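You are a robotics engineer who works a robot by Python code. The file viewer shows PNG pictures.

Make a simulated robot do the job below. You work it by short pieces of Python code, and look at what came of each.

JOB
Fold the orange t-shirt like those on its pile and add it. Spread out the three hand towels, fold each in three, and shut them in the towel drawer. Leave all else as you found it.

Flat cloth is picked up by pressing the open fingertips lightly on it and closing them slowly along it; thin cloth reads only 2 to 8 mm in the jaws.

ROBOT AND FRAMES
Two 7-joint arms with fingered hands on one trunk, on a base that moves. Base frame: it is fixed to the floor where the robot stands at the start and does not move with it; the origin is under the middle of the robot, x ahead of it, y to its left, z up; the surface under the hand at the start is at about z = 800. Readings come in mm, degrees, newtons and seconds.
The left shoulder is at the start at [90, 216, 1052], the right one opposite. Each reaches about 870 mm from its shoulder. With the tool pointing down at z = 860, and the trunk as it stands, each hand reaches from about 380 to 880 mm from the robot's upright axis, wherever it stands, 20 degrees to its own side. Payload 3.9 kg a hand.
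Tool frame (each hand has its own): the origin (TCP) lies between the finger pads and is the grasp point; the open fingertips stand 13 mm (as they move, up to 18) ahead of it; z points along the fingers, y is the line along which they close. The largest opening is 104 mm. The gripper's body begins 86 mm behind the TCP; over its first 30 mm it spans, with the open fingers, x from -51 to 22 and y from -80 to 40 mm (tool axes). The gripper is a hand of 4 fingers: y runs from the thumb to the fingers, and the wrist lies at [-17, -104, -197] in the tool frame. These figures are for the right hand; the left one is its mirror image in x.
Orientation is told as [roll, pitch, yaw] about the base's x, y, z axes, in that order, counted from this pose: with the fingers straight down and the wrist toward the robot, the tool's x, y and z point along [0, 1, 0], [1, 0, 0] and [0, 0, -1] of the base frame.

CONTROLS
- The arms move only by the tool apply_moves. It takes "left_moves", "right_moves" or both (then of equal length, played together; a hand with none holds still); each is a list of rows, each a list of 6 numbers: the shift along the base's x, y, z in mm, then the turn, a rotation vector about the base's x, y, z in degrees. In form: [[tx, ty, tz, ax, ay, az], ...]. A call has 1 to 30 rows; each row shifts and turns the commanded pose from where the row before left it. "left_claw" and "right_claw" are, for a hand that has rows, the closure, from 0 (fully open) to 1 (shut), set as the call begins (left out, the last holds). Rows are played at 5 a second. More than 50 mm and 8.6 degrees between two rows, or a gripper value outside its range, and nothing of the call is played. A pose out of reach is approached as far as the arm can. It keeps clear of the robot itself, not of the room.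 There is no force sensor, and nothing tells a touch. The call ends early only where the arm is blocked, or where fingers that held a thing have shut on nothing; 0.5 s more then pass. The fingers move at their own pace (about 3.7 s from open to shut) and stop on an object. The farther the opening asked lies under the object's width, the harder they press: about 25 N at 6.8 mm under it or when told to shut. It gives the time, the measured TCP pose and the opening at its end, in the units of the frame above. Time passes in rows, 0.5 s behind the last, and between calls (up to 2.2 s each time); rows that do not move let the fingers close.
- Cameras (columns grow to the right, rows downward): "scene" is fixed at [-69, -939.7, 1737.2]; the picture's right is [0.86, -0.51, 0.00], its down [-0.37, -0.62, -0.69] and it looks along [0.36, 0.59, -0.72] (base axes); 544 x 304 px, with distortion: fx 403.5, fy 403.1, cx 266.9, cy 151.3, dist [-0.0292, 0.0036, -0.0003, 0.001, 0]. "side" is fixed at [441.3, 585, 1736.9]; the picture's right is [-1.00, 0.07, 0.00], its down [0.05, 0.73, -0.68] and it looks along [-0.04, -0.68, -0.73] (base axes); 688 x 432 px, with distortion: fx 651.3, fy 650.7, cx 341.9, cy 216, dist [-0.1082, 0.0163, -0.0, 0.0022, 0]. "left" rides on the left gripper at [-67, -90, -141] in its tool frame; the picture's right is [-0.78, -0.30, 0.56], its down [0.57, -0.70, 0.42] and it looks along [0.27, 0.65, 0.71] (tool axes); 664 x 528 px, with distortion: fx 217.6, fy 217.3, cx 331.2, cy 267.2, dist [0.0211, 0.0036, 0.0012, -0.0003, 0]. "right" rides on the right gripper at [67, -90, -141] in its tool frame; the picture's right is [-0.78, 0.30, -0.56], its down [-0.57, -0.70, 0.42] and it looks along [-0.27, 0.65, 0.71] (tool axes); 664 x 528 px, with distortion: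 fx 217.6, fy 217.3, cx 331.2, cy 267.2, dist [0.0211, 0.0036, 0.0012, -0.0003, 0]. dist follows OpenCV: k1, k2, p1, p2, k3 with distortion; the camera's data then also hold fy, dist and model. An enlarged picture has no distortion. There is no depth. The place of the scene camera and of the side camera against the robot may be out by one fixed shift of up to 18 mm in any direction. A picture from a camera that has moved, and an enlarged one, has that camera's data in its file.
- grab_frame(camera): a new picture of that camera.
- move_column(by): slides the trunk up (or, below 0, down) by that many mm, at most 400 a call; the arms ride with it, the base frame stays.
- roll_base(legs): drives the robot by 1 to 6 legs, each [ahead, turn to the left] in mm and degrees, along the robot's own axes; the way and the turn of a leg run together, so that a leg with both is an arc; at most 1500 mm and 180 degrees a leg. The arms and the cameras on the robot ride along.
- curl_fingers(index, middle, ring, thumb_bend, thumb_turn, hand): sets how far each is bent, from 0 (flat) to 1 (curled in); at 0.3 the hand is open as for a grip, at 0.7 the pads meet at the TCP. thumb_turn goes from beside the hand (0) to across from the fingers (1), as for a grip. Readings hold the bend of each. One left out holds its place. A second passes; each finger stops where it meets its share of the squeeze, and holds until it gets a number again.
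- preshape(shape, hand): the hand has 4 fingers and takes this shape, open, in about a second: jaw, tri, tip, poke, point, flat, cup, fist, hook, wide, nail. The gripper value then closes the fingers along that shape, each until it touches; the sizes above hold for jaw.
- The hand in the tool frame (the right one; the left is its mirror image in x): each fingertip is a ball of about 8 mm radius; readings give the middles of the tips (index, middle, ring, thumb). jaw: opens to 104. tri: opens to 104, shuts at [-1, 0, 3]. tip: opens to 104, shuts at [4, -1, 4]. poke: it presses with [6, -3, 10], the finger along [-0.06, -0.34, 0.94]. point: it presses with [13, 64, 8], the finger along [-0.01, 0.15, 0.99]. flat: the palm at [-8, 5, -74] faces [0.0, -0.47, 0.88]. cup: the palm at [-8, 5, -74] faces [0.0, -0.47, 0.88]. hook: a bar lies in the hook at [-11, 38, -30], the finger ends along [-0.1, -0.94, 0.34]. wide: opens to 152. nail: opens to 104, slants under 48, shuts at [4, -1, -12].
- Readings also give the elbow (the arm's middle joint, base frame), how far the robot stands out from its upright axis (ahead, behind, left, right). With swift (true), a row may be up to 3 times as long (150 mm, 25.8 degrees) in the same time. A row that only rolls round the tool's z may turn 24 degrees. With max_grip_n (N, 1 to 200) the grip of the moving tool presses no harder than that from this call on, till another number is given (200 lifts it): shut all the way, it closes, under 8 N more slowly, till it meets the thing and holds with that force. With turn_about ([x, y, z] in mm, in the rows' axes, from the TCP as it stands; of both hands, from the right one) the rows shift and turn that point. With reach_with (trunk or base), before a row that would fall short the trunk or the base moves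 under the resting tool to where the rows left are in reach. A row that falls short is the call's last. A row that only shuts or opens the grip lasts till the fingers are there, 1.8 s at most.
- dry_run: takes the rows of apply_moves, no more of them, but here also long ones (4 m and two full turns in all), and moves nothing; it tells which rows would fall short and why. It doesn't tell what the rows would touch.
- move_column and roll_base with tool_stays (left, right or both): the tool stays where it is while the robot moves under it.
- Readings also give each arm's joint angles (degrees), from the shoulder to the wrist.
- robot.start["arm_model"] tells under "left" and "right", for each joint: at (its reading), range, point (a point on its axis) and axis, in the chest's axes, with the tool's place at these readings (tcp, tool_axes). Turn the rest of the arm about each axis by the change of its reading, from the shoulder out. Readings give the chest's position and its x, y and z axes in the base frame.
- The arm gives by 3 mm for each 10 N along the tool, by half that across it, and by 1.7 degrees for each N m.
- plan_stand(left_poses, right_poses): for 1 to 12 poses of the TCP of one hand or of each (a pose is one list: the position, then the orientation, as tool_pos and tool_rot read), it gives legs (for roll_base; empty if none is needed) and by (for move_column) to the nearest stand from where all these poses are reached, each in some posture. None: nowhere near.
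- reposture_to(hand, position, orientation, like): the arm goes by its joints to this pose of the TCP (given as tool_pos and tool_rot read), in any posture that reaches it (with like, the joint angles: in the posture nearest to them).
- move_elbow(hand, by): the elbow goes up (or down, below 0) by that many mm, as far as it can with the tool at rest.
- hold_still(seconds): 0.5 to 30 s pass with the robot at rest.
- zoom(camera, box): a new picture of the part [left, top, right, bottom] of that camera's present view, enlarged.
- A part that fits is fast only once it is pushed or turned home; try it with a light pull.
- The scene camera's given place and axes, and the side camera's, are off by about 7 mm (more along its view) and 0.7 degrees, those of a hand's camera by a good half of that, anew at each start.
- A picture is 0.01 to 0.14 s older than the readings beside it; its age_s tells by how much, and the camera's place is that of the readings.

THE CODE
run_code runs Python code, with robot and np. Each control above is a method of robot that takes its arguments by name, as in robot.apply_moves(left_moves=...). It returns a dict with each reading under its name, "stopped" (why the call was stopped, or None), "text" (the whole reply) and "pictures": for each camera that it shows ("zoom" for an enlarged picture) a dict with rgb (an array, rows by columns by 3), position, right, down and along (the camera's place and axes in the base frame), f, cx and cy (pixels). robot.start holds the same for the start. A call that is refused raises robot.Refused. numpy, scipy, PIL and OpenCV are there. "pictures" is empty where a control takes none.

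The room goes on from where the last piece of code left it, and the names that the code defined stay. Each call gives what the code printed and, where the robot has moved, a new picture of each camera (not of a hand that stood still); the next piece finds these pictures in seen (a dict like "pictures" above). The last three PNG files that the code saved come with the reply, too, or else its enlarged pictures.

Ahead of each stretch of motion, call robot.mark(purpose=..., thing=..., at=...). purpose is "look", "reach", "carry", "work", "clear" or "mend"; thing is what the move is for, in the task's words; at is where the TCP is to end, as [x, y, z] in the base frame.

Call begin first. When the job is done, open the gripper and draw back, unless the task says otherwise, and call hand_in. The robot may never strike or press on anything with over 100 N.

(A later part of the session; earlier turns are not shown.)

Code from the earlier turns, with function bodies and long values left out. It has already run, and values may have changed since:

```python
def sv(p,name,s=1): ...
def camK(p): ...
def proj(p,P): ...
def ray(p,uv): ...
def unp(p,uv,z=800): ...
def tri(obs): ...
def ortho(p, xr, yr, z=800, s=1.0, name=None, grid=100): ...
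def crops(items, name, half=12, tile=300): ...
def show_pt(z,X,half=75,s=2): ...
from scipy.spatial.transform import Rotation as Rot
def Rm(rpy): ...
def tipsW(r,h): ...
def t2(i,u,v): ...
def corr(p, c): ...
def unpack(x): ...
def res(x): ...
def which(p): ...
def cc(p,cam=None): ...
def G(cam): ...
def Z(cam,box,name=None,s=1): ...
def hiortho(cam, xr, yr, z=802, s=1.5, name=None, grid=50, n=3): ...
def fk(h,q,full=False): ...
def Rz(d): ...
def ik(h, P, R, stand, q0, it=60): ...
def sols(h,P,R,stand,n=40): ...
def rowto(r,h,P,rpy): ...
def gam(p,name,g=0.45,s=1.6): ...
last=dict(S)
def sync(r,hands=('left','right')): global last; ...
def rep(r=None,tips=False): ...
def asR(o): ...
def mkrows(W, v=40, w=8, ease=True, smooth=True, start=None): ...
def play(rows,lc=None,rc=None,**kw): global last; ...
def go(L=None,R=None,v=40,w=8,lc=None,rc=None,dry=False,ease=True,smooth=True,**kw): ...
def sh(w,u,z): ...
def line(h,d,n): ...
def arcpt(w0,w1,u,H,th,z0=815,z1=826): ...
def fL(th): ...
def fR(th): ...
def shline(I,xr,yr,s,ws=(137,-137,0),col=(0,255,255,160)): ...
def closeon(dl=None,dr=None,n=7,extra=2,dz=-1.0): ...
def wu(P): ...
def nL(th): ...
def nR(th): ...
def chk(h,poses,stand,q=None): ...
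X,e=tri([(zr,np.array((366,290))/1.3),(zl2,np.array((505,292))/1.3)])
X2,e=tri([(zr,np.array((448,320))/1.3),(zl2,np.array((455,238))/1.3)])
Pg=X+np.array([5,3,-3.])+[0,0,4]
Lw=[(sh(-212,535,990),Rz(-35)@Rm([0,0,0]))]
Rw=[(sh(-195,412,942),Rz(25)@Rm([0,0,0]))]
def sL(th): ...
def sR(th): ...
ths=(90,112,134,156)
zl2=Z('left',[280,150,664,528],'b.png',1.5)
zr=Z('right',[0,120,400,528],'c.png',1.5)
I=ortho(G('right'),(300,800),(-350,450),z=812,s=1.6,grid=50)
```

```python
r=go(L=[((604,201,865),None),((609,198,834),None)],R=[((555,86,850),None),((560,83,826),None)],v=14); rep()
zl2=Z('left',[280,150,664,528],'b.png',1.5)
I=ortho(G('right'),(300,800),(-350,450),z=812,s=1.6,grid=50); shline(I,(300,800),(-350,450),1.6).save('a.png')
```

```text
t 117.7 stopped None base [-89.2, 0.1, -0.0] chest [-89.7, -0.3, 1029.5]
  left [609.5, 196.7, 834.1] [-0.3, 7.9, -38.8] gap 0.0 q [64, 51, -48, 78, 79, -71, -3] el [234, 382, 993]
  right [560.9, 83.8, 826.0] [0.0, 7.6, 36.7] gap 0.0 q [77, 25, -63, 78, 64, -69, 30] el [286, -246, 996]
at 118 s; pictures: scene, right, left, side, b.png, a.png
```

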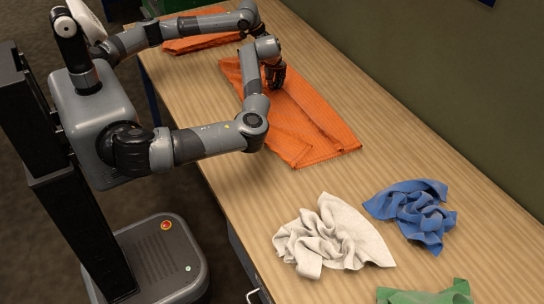

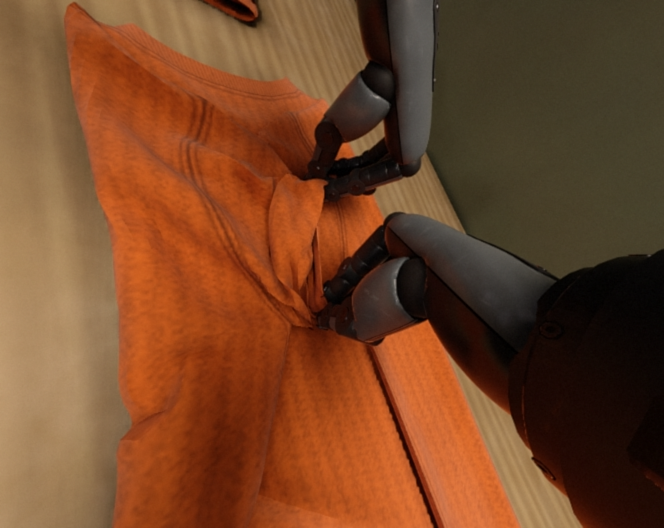

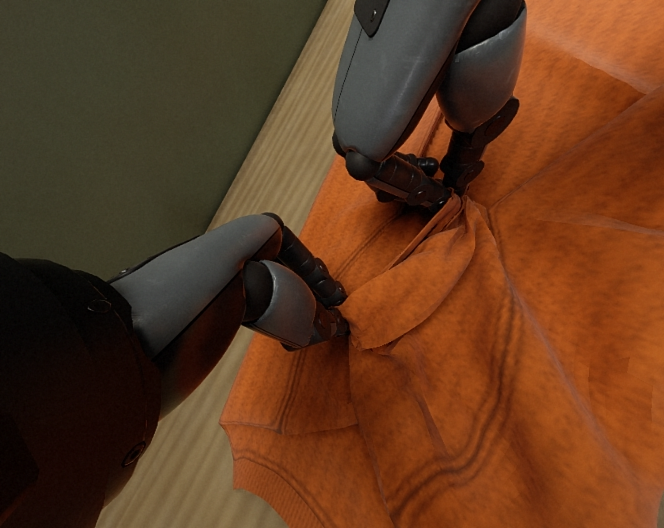

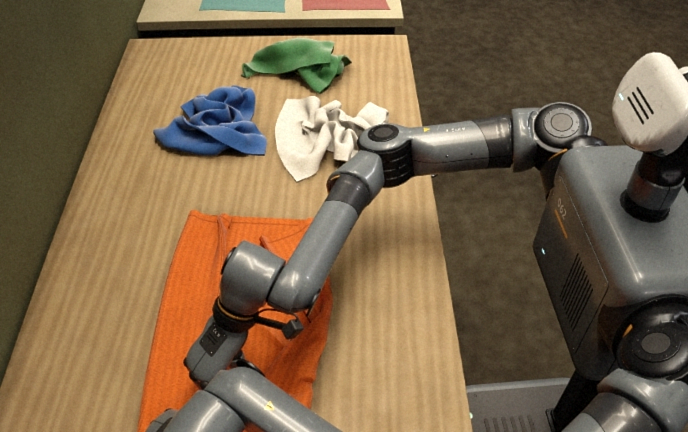

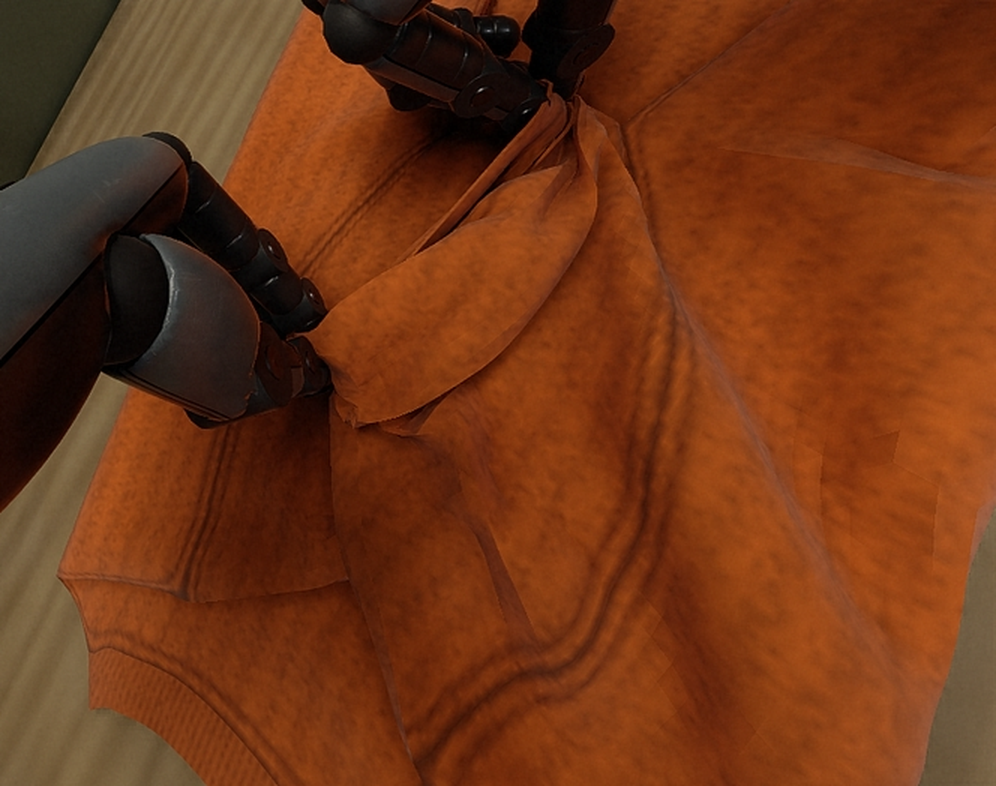

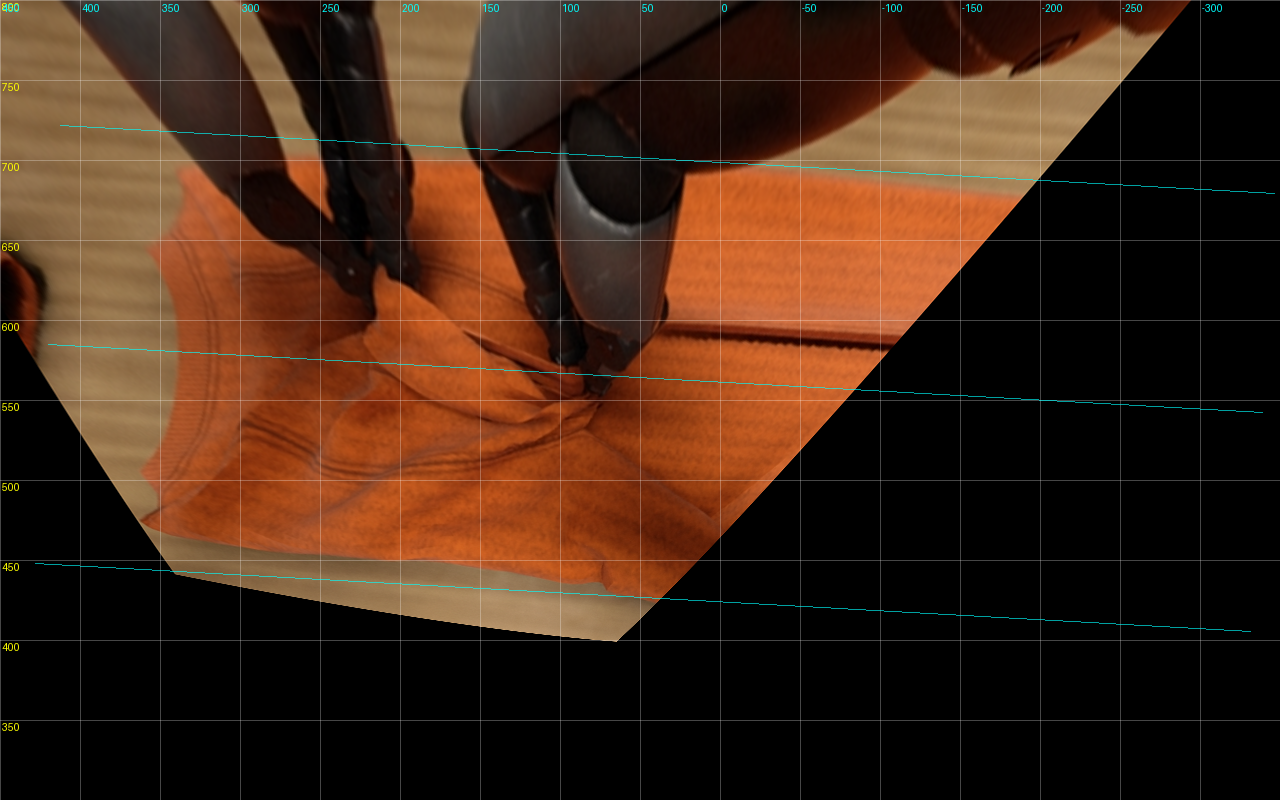

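```python
r=go(L=[((628,194,833),None)],R=[((570,80,825),None)],v=10)
robot.mark(purpose='clear',thing='orange t-shirt, near sleeve',at=[640,205,900])
r=go(L=[((632,192,837),None),((640,188,846),None),((645,200,895),None)],R=[((573,78,829),None),((580,70,838),None),((575,35,885),None)],v=11,lc=0.68,rc=0.68)
robot.mark(purpose='mend',thing='orange t-shirt: near hem flap',at=[515,-235,880])
Rw=[((520,-235,885),Rz(45)@Rm([0,0,0]))]
r=go(R=Rw,v=45); rep()
I=hiortho('scene',(300,800),(-400,450),z=810,s=1.6,n=4); shline(I,(300,800),(-400,450),1.6).save('a.png')
I=hiortho('side',(300,800),(-400,200),z=809,s=1.6,n=3); shline(I,(300,800),(-400,200),1.6).save('b.png')
zs=Z('scene',[205,40,315,110],'c.png',2)
```

```text
t 122.7 stopped None base [-89.2, 0.1, -0.0] chest [-89.6, -0.3, 1029.5]
  left [646.1, 200.3, 894.5] [-0.1, 7.8, -38.8] gap 33.0 q [74, 44, -47, 62, 81, -76, -10] el [262, 342, 1027]
  right [520.6, -235.0, 885.1] [0.0, -0.2, 45.1] gap 34.0 q [51, 75, -38, 106, 92, -64, -5] el [144, -471, 1021]
at 123 s; pictures: scene, right, left, side, a.png, b.png, c.png
```

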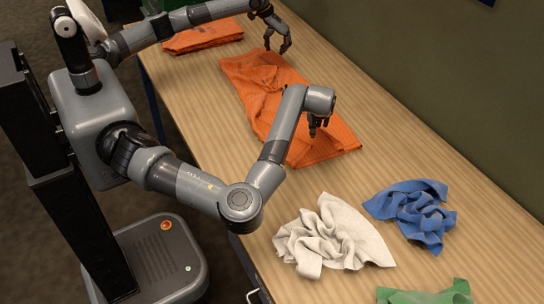

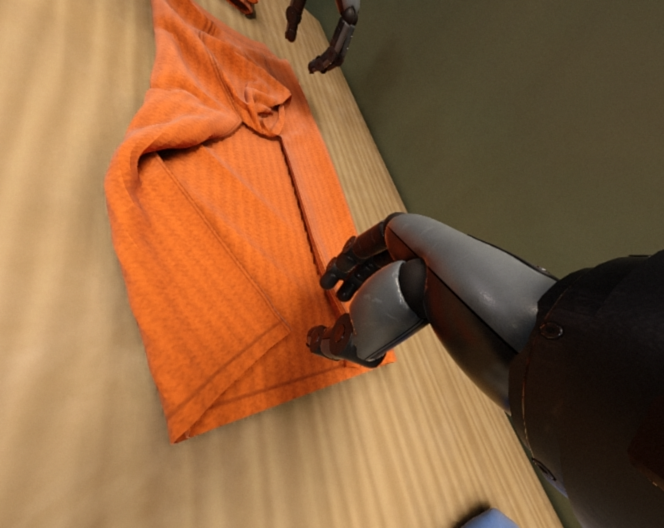

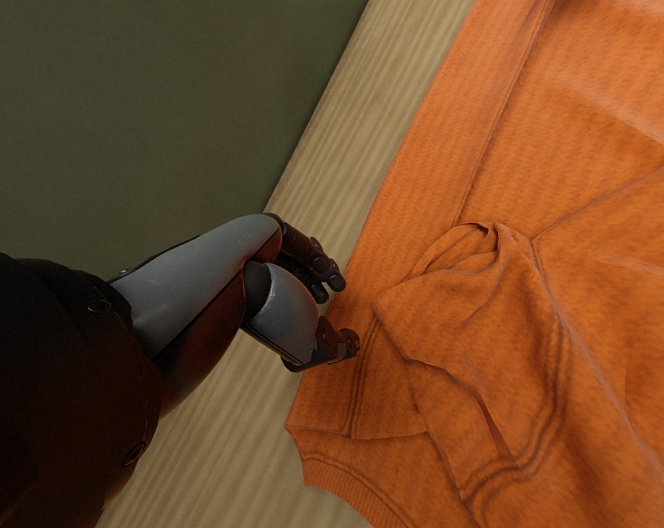

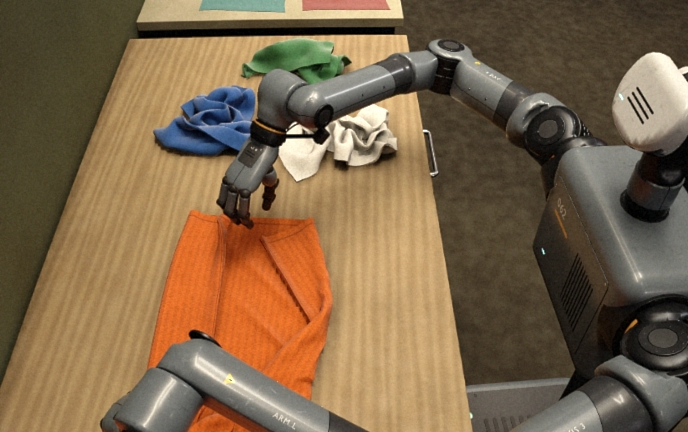

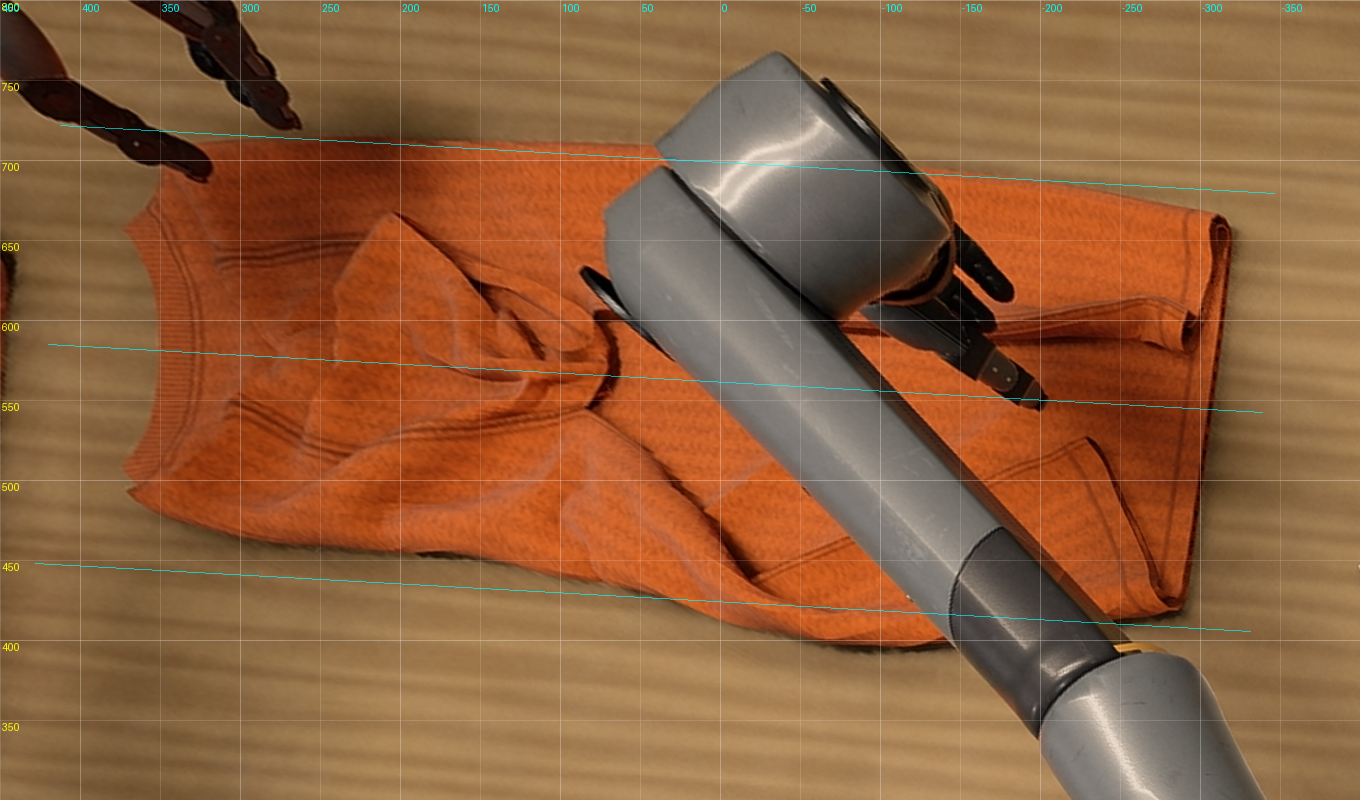

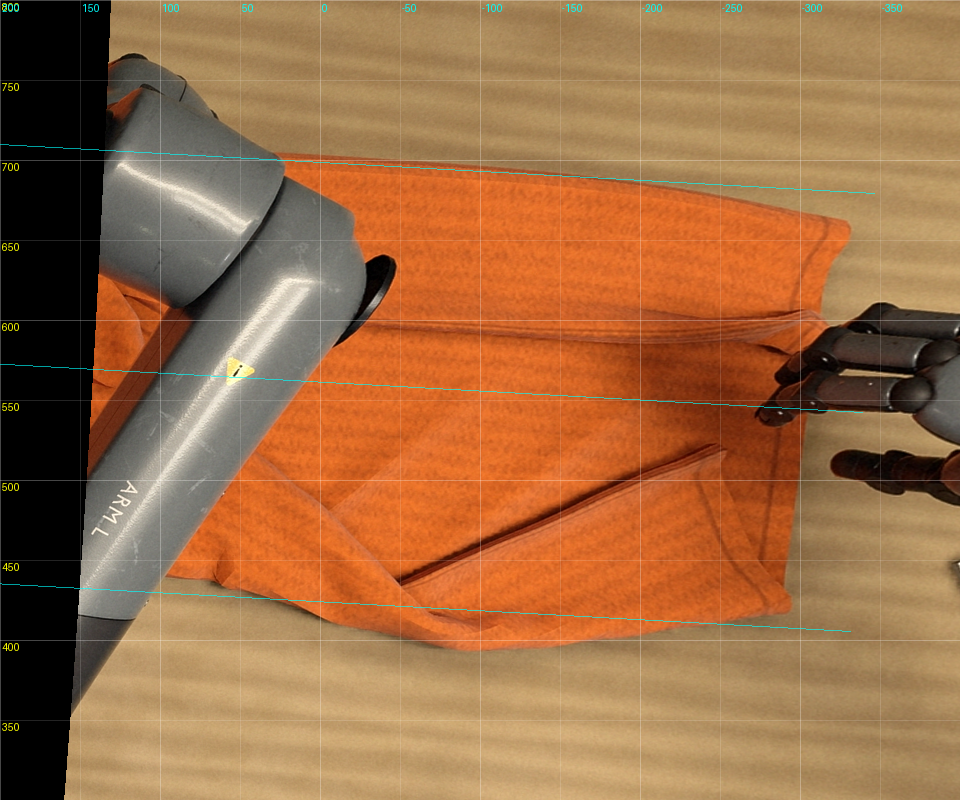

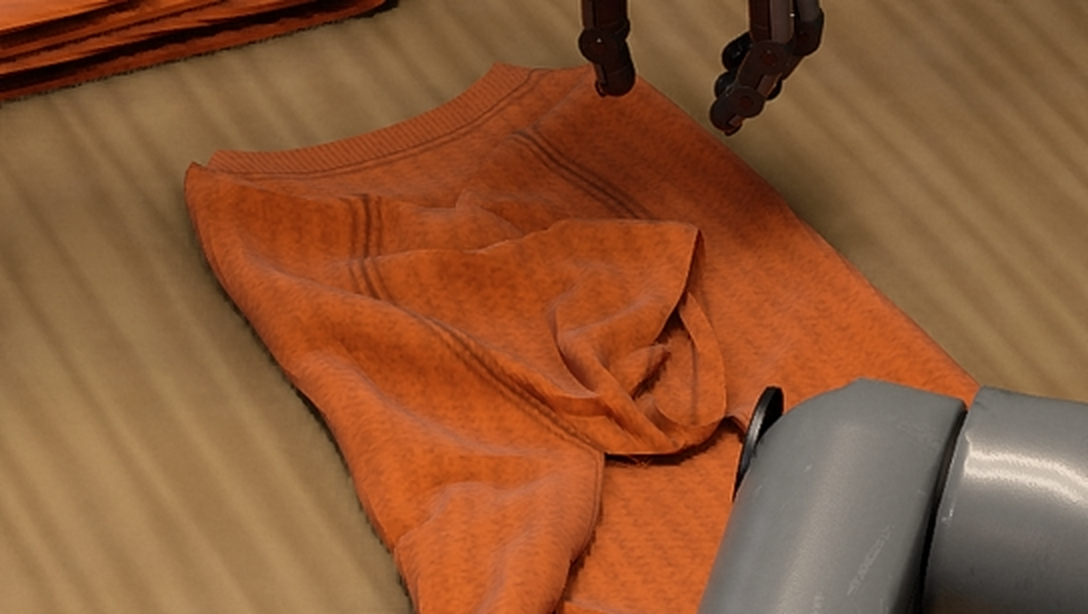

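```python
robot.mark(purpose='mend',thing='orange t-shirt: straighten the near fold',at=[480,325,826])
Lw=[((490,318,872),Rz(-5)@Rm([0,0,0]))];Rw=[((508,-220,845),Rz(22)@Rm([0,0,0]))]
r=go(L=Lw,R=Rw,v=35,lc=0.62,rc=0.66); rep()
zs=Z('scene',[205,35,275,85],'a.png',2); zl=Z('left',[260,230,440,420],'b.png',1.4); zr=Z('right',[220,220,400,400],'c.png',1.3)
```

```text
t 124.5 stopped None base [-89.2, 0.1, -0.0] chest [-89.5, -0.5, 1029.1]
  left [491.3, 317.9, 871.8] [0.1, -0.1, -5.1] gap 38.2 q [36, 89, -34, 120, 68, -60, 42] el [73, 501, 1046]
  right [509.1, -220.5, 844.3] [-0.1, -0.1, 22.1] gap 35.2 q [46, 76, -43, 118, 66, -60, 32] el [131, -477, 1009]
at 124 s; pictures: scene, right, left, side, a.png, b.png, c.png
```

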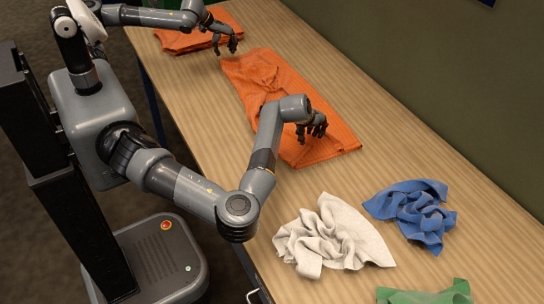

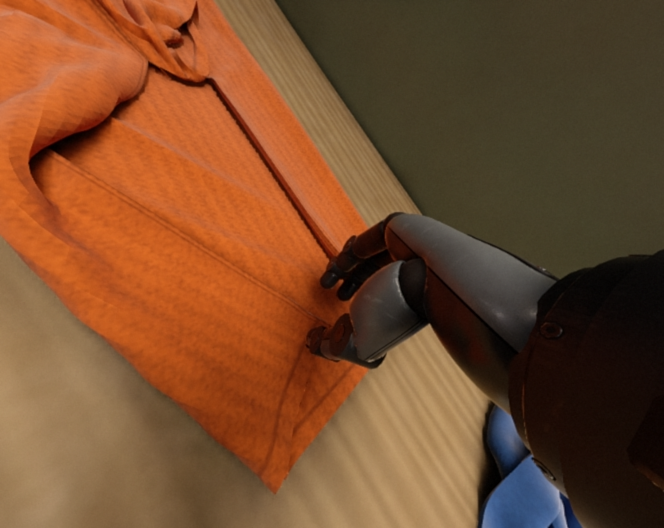

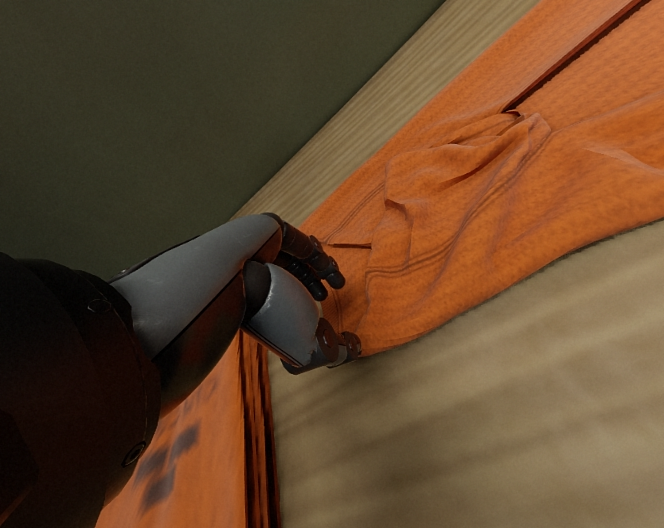

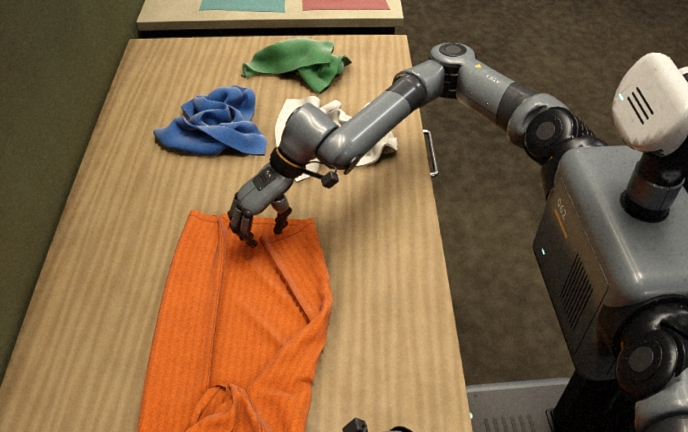

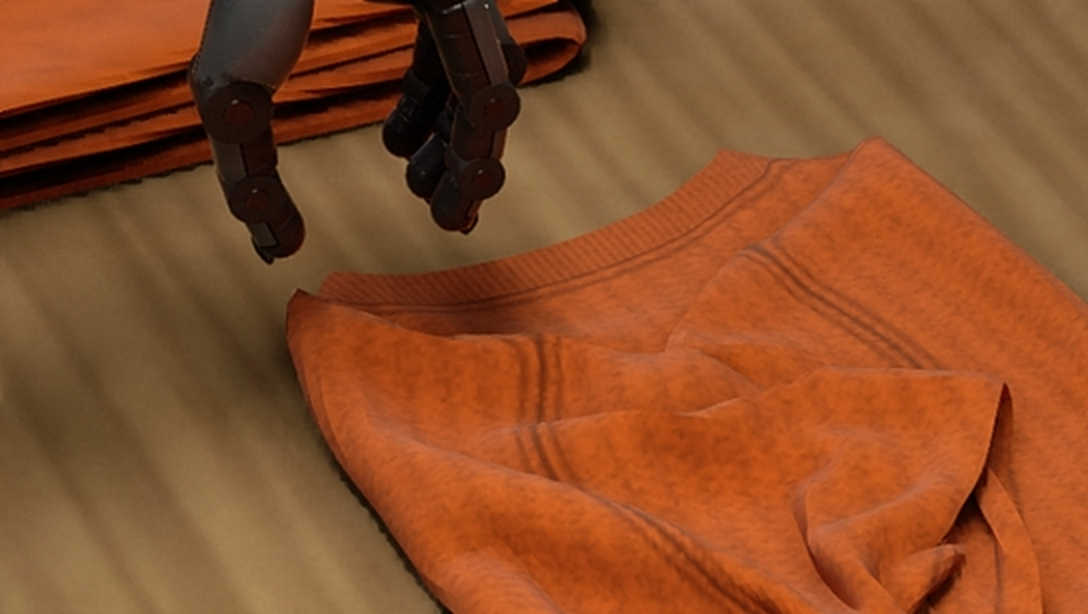

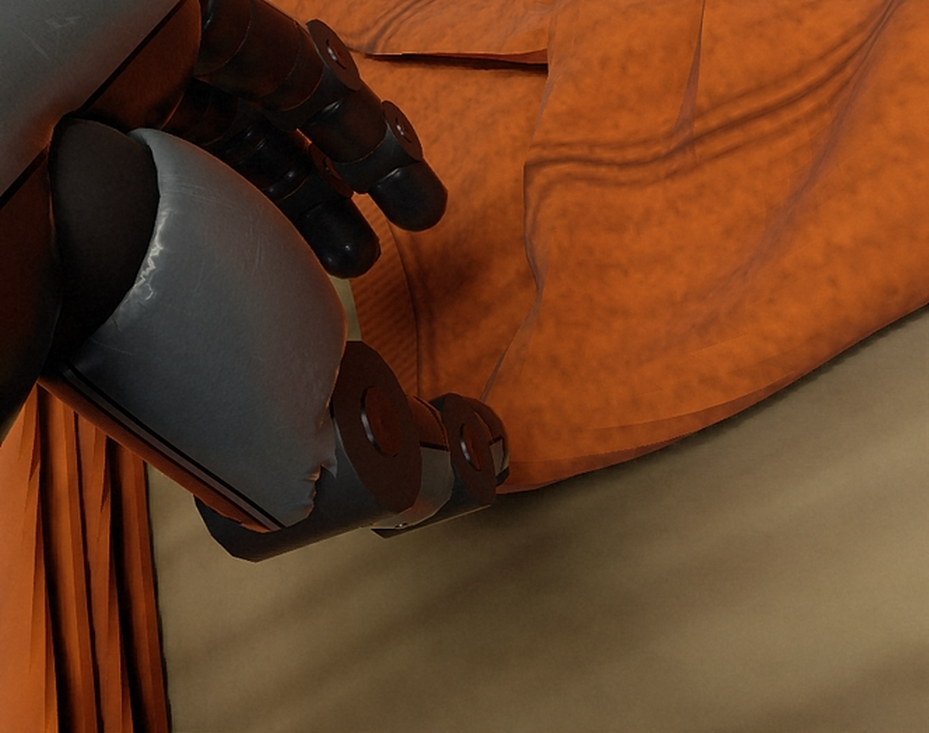

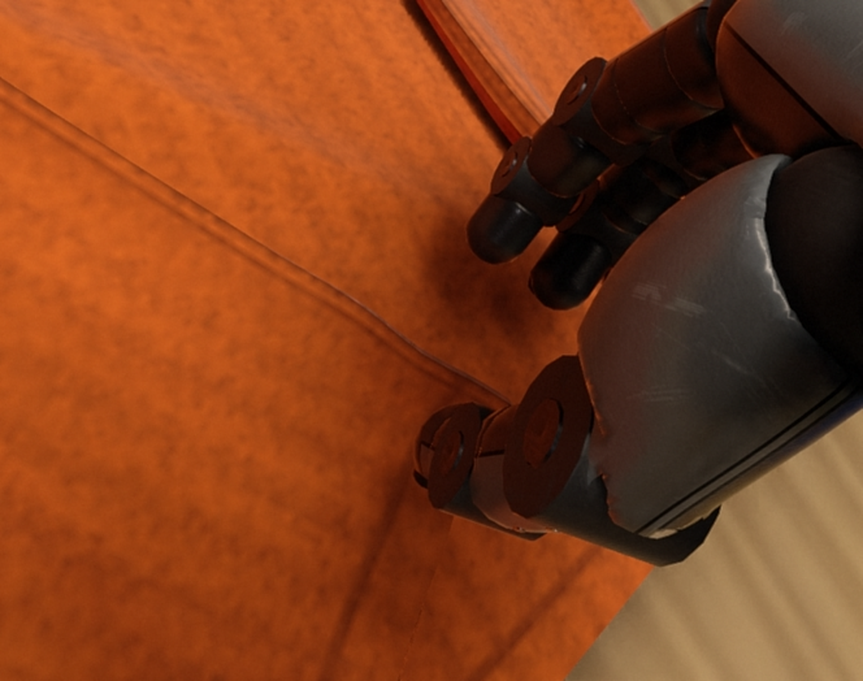

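```python
print('shoulder pt',tri([(zs,np.array((547,335))/2),(zl,np.array((524,170))/1.4)]))
print('fold edge',unp(zl,np.array([(505,492),(700,430),(920,308)])/1.4,812), unp(zs,np.array([(300,290)])/2,825))
print('seam',unp(zr,np.array([(510,402),(400,342),(200,208),(440,540),(400,660)])/1.3,808))
sd=Z('side',[235,205,335,275],'a.png')
```

```text
shoulder pt (array([542.9, 288.7, 819.6]), [2.0, 2.0])
fold edge [[472.8 339.2 812. ]
 [459.  290.2 812. ]
 [454.5 237.7 812. ]] [[484.5 347.4 825. ]]
seam [[ 527.1 -240.6  808. ]
 [ 511.7 -209.9  808. ]
 [ 491.  -156.4  808. ]
 [ 488.7 -250.2  808. ]
 [ 465.6 -260.2  808. ]]
at 124 s; pictures: a.png
```

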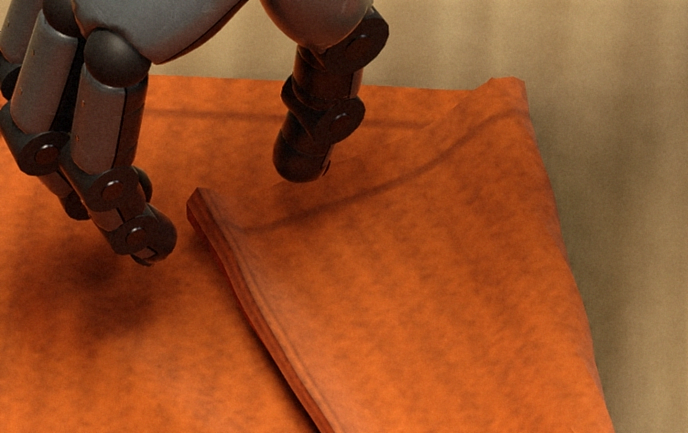

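```python
r=go(L=[((483,324,845),None),((483,324,823),None)],R=[((508,-220,830),None),((508,-220,817),None)],v=16); rep()
r=closeon(-6,-4,n=5,extra=2,dz=0); rep(tips=True)
zl=Z('left',[260,230,440,420],'b.png',1.2); zr=Z('right',[220,220,400,400],'c.png',1.2)
```

```text
t 126.0 stopped None base [-89.2, 0.1, 0.1] chest [-89.8, -0.2, 1032.3]
  left [484.0, 324.5, 823.0] [0.1, 0.0, -5.2] gap 38.2 q [31, 89, -37, 121, 62, -54, 44] el [65, 503, 1040]
  right [508.7, -220.2, 816.2] [-0.2, -0.1, 22.1] gap 35.2 q [43, 75, -45, 117, 62, -57, 33] el [129, -476, 999]
t 127.9 stopped None base [-89.2, 0.1, 0.1] chest [-89.8, -0.2, 1032.2]
  left [478.0, 324.8, 822.6] [0.2, 0.0, -5.2] gap 0.0 q [30, 91, -37, 122, 62, -53, 45] el [60, 504, 1044]
     bend [0.7, 0.71, 0.72, 0.7, 1.0] tips [[-5.8, 5.3, 5.4], [11.2, 1.4, 3.4], [29.3, 1.8, 1.4], [-0.3, -10.6, 3.9]] cmd [477.  324.5 823. ]
  right [505.1, -222.5, 816.6] [-0.2, -0.1, 22.1] gap 0.0 q [42, 76, -45, 118, 62, -57, 33] el [126, -478, 1001]
     bend [0.7, 0.71, 0.72, 0.7, 1.0] tips [[7.2, 4.5, 4.4], [-11.0, 3.0, 3.0], [-28.3, -0.6, 0.3], [-1.4, -9.7, 2.8]] cmd [ 504.3 -221.5  817. ]
at 128 s; pictures: scene, right, left, side, b.png, c.png
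```

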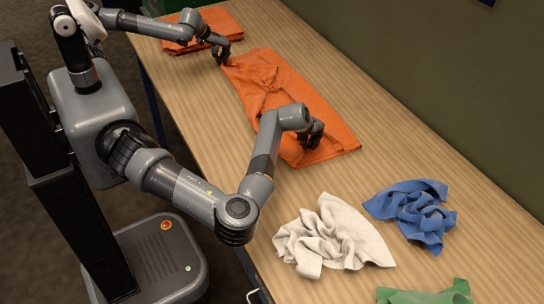

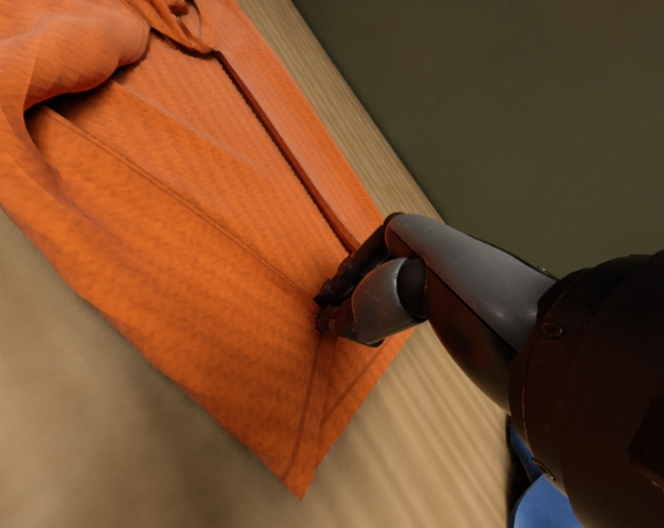

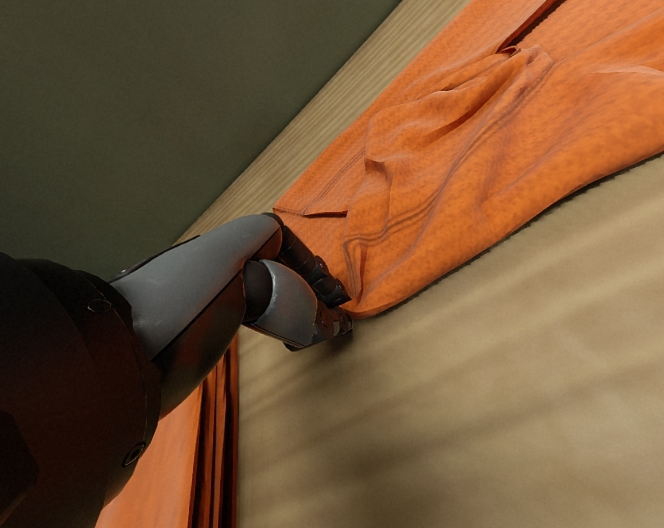

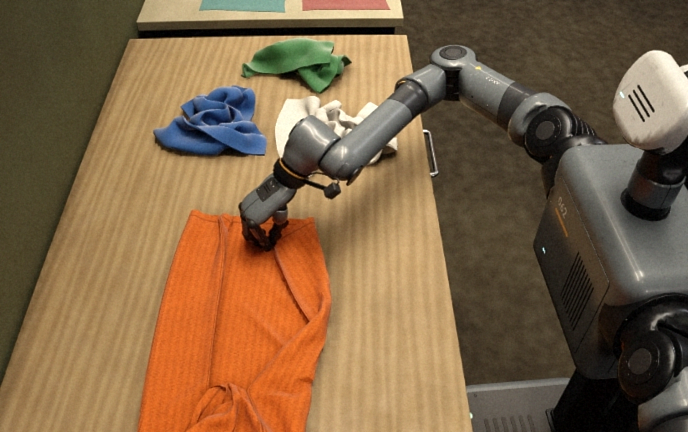

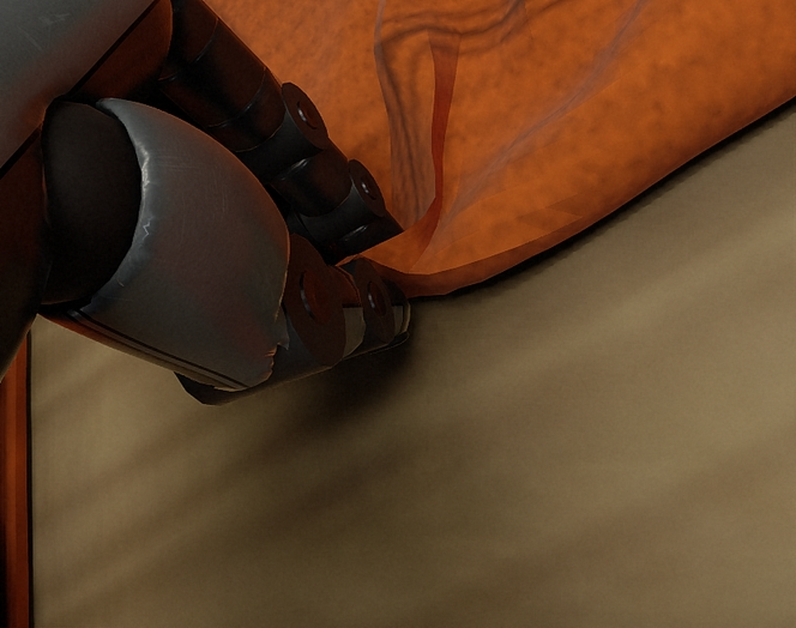

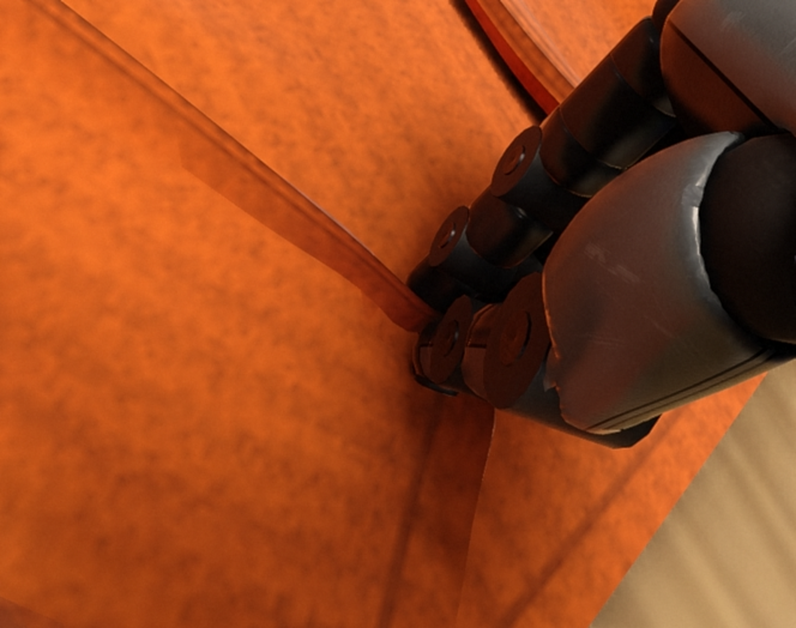

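```python
Lw=[((465,332,830),None),((448,342,827),Rz(-5)@Rm([0,-14,0]))];Rw=[((505,-250,834),Rz(12)@Rm([0,5,0])),((502,-287,830),Rz(0)@Rm([0,10,0]))]
go(L=Lw,R=Rw,v=12,dry=True)
r=go(L=Lw,R=Rw,v=12); rep()
I=hiortho('scene',(300,800),(-400,450),z=810,s=1.6,n=4); shline(I,(300,800),(-400,450),1.6).save('a.png')
I=hiortho('side',(300,800),(-400,200),z=809,s=1.6,n=3); shline(I,(300,800),(-400,200),1.6).save('b.png')
```

```text
7 rows: every row is in reach
left fingertips at the last pose, as now bent (base frame): [[454.0, 335.0, 823.0], [453.0, 353.0, 823.0], [453.0, 371.0, 826.0], [440.0, 343.0, 821.0]]
right fingertips at the last pose, as now bent (base frame): [[505.0, -280.0, 825.0], [507.0, -298.0, 825.0], [503.0, -316.0, 830.0], [493.0, -290.0, 828.0]]
t 132.7 stopped None base [-89.1, 0.1, 0.1] chest [-89.6, -0.2, 1032.2]
  left [449.2, 341.8, 826.4] [0.0, -14.0, -4.7] gap 0.0 q [8, 112, -34, 129, 26, -23, 83] el [5, 497, 1128]
  right [503.2, -288.0, 829.6] [0.1, 10.1, -0.1] gap 0.0 q [46, 77, -44, 113, 66, -72, 47] el [129, -479, 1016]
at 134 s; pictures: scene, right, left, side, a.png, b.png
```

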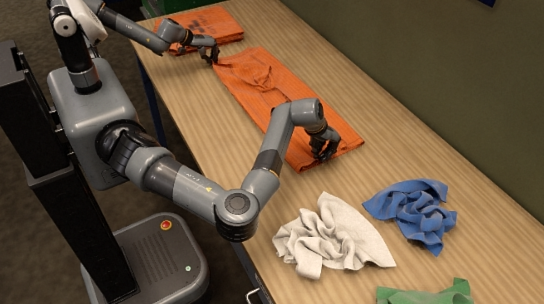

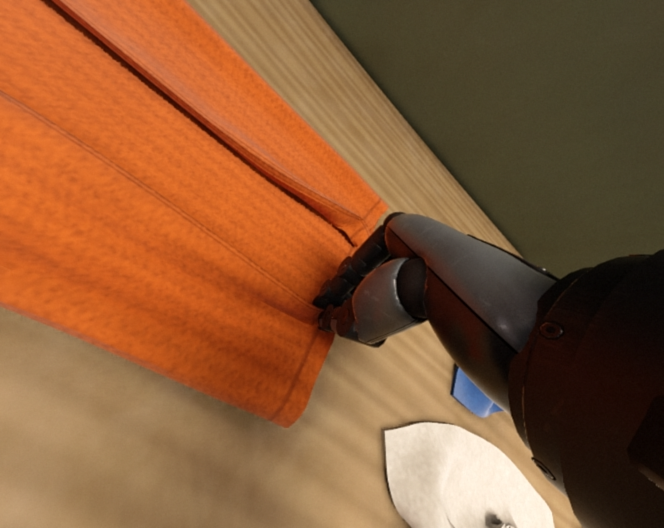

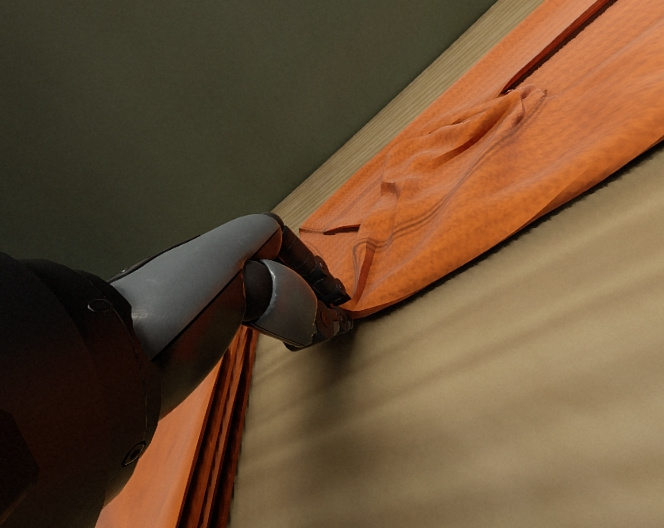

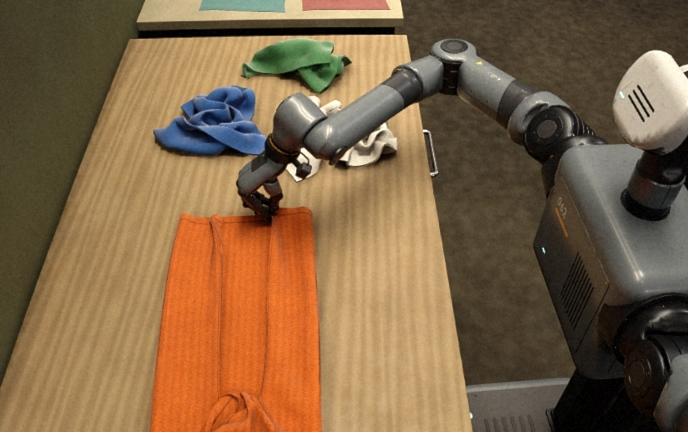

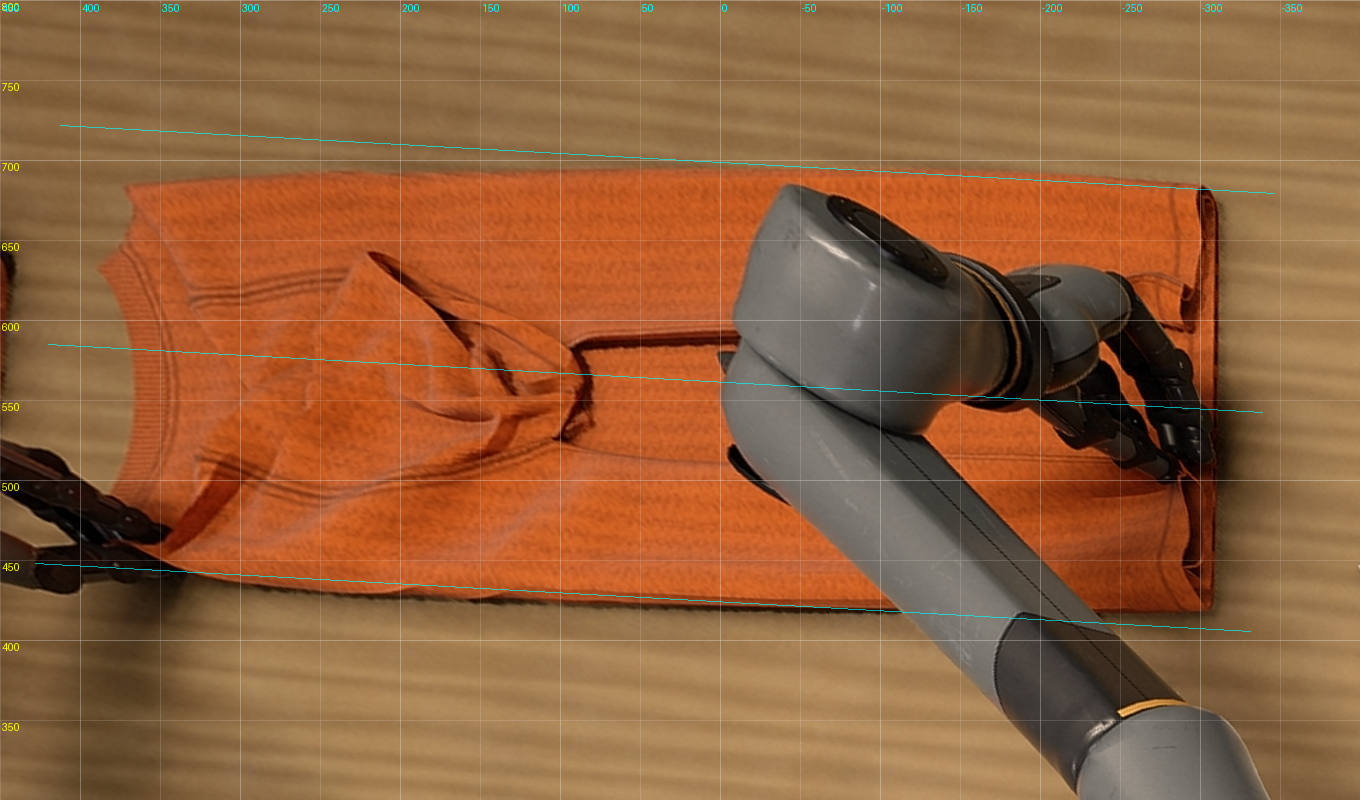

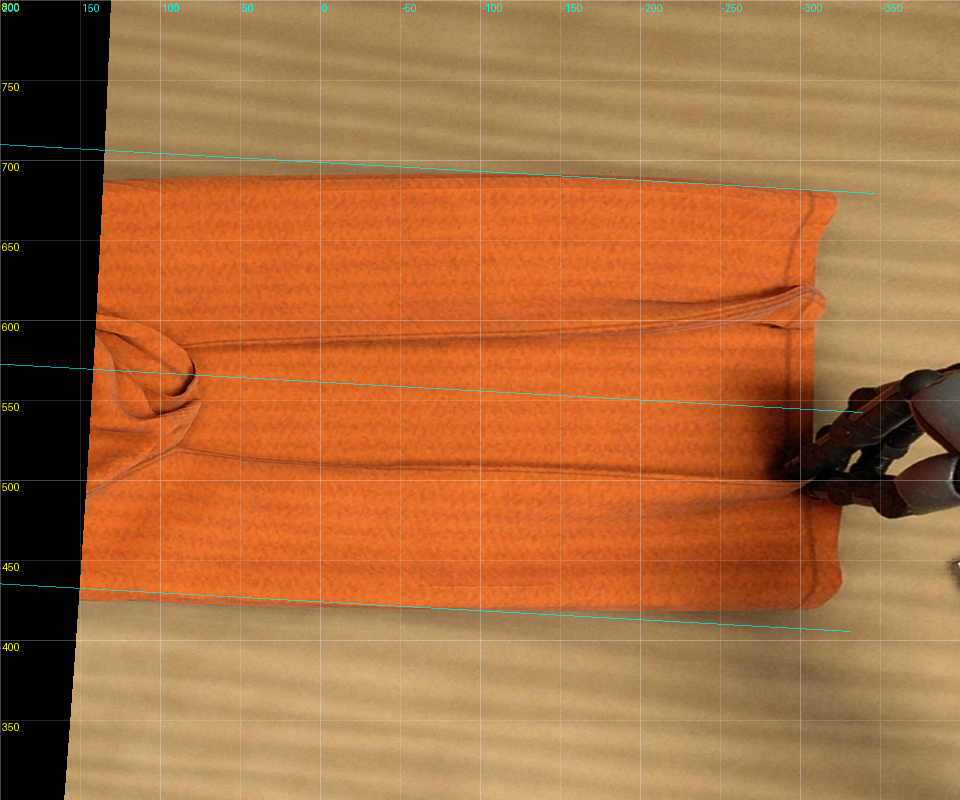

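```python
r=go(L=[((444,342,821),None)],R=[((503,-285,820),Rz(0)@Rm([0,14,0]))],v=10)
robot.mark(purpose='clear',thing='orange t-shirt, near side',at=[440,335,885])
r=go(L=[((443,342,825),None),((438,342,835),None),((445,330,890),Rz(-15)@Rm([0,-3,0]))],R=[((507,-285,826),None),((516,-285,834),None),((545,-285,865),Rz(8)@Rm([0,4,0]))],v=12,lc=0.64,rc=0.64); rep()
I=hiortho('scene',(300,800),(-400,450),z=810,s=1.6,n=4); I.save('a.png')
def Rx(d): return Rot.from_euler('x',d,degrees=True).as_matrix()
def Ry(d): return Rot.from_euler('y',d,degrees=True).as_matrix()
V=Rm([0,0,0])
def hL(th,yaw=-55): 
    t=np.radians(th); return (np.array([440+22*th/180,30-312*np.cos(t),816+12*th/180+235*np.sin(t)]),Rx(-25*th/180)@Rz(yaw)@V)
def hR(th,yaw=50): 
    t=np.radians(th); return (np.array([662,30-312*np.cos(t),814+12*th/180+235*np.sin(t)]),Rx(-25*th/180)@Rz(yaw)@V)
print((Rx(-25)@V)[:,2])
qa=last['left_joint angles'];qb=last['right_joint angles'];qa=[55,60,-50,100,60,-65,30]
for st,ths in (((80,0,-25,1030),(0,30,60,80)),((80,0,5,1030),(60,90,120)),((80,0,35,1030),(80,100,120,150,180))):
    print(st); qa=chk('left',[hL(t) for t in ths],st,qa); qb=chk('right',[hR(t) for t in ths],st,qb)
```

```text
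t 137.1 stopped None base [-89.2, 0.1, -0.0] chest [-89.8, -0.2, 1029.0]
  left [445.8, 330.0, 889.5] [-0.2, -2.8, -15.1] gap 37.5 q [13, 109, -14, 127, 87, -42, 29] el [11, 497, 1124]
  right [546.3, -285.7, 865.0] [0.0, 4.0, 7.9] gap 38.8 q [52, 75, -44, 106, 69, -68, 36] el [146, -469, 1018]
[ 0.   -0.42 -0.91]
(80, 0, -25, 1030)
l [ 440. -282.  816.] [ 61.  32. -68. 126.  36. -86.  69.] err 0.0 0.0 el [521. 130. 933.]
l [ 444. -240.  936.] [ 65.  39. -51. 136.  51. -94.  68.] err 0.0 0.0 el [536. 155. 974.]
l [ 447. -126. 1024.] [  54.   21.  -11.  141.   63. -112.   55.] err 68.9 16.2 el [504. 108. 904.]
l [ 450.  -24. 1053.] [ 46. 144.   3. 141. 161. -46.  12.] err 20.0 6.2 el [ 230.  371. 1240.]
r [ 662. -282.  814.] [ 67.  38. -53.  81.  90. -66. -26.] err 0.0 0.0 el [ 263. -442.  980.]
r [ 662. -240.  934.] [ 80.  37. -52.  83.  91. -75. -16.] err 0.0 0.0 el [ 287. -428. 1040.]
r [ 662. -126. 1022.] [ 95.  26. -53.  77.  90. -81.  -4.] err 0.0 0.0 el [ 328. -360. 1100.]
r [ 662.  -24. 1051.] [107.  12. -55.  65.  89. -82.   0.] err 0.0 0.0 el [ 347. -276. 1134.]
(80, 0, 5, 1030)
l [ 447. -126. 1024.] [-39. 144.  81. 132.  98. -27.  57.] err 96.8 16.6 el [ 231.  397. 1241.]
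l [ 451.   30. 1057.] [-49. 130.  91. 133. 129. -43.  18.] err 0.0 0.0 el [ 200.  450. 1201.]
l [ 455.  186. 1028.] [-59. 105.  88. 132. 144. -53. -15.] err 0.1 0.0 el [ 104.  499. 1133.]
r [ 662. -126. 1022.] [ 74.  73. -42. 110.  94. -83.   9.] err 0.0 0.0 el [ 385. -420. 1085.]
r [ 662.   30. 1055.] [ 92.  47. -52.  97.  85. -90.  22.] err 0.0 0.0 el [ 459. -297. 1113.]
r [ 662.  186. 1026.] [103.  20. -62.  70.  79. -88.  24.] err 0.1 0.0 el [ 463. -146. 1128.]
(80, 0, 35, 1030)
l [ 450.  -24. 1053.] [-42. 144.  91. 130. 113. -16.  30.] err 143.0 30.4 el [  14.  420. 1239.]
l [ 452.   84. 1054.] [-59. 144. 101. 124. 137. -30.  -4.] err 54.0 16.8 el [  32.  447. 1205.]
l [ 455.  186. 1028.] [-63. 144.  95. 114. 155. -44. -31.] err 20.9 5.8 el [  37.  455. 1192.]
l [458. 300. 944.] [-63. 144.  79. 105. 161. -48. -51.] err 15.5 8.3 el [  39.  459. 1184.]
l [462. 342. 828.] [-63. 144.  65. 110. 161. -35. -60.] err 41.9 17.8 el [  38.  462. 1178.]
r [ 662.  -24. 1051.] [ 63. 116. -34. 124. 110. -77.  18.] err 0.1 0.0 el [ 418. -355. 1160.]
r [ 662.   84. 1052.] [ 69.  82. -32. 117.  89. -98.  33.] err 0.0 0.0 el [ 534. -257. 1094.]
r [ 662.  186. 1026.] [  78.   62.  -45.  106.   77. -102.   37.] err 0.0 0.0 el [ 566. -156. 1079.]
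r [662. 300. 942.] [ 83.  41. -58.  87.  66. -96.  38.] err 0.0 0.0 el [ 559.  -49. 1057.]
r [662. 342. 826.] [ 79.  30. -68.  73.  60. -88.  38.] err 0.0 0.0 el [ 539.   -2. 1015.]
at 137 s; pictures: scene, right, left, side, a.png
```

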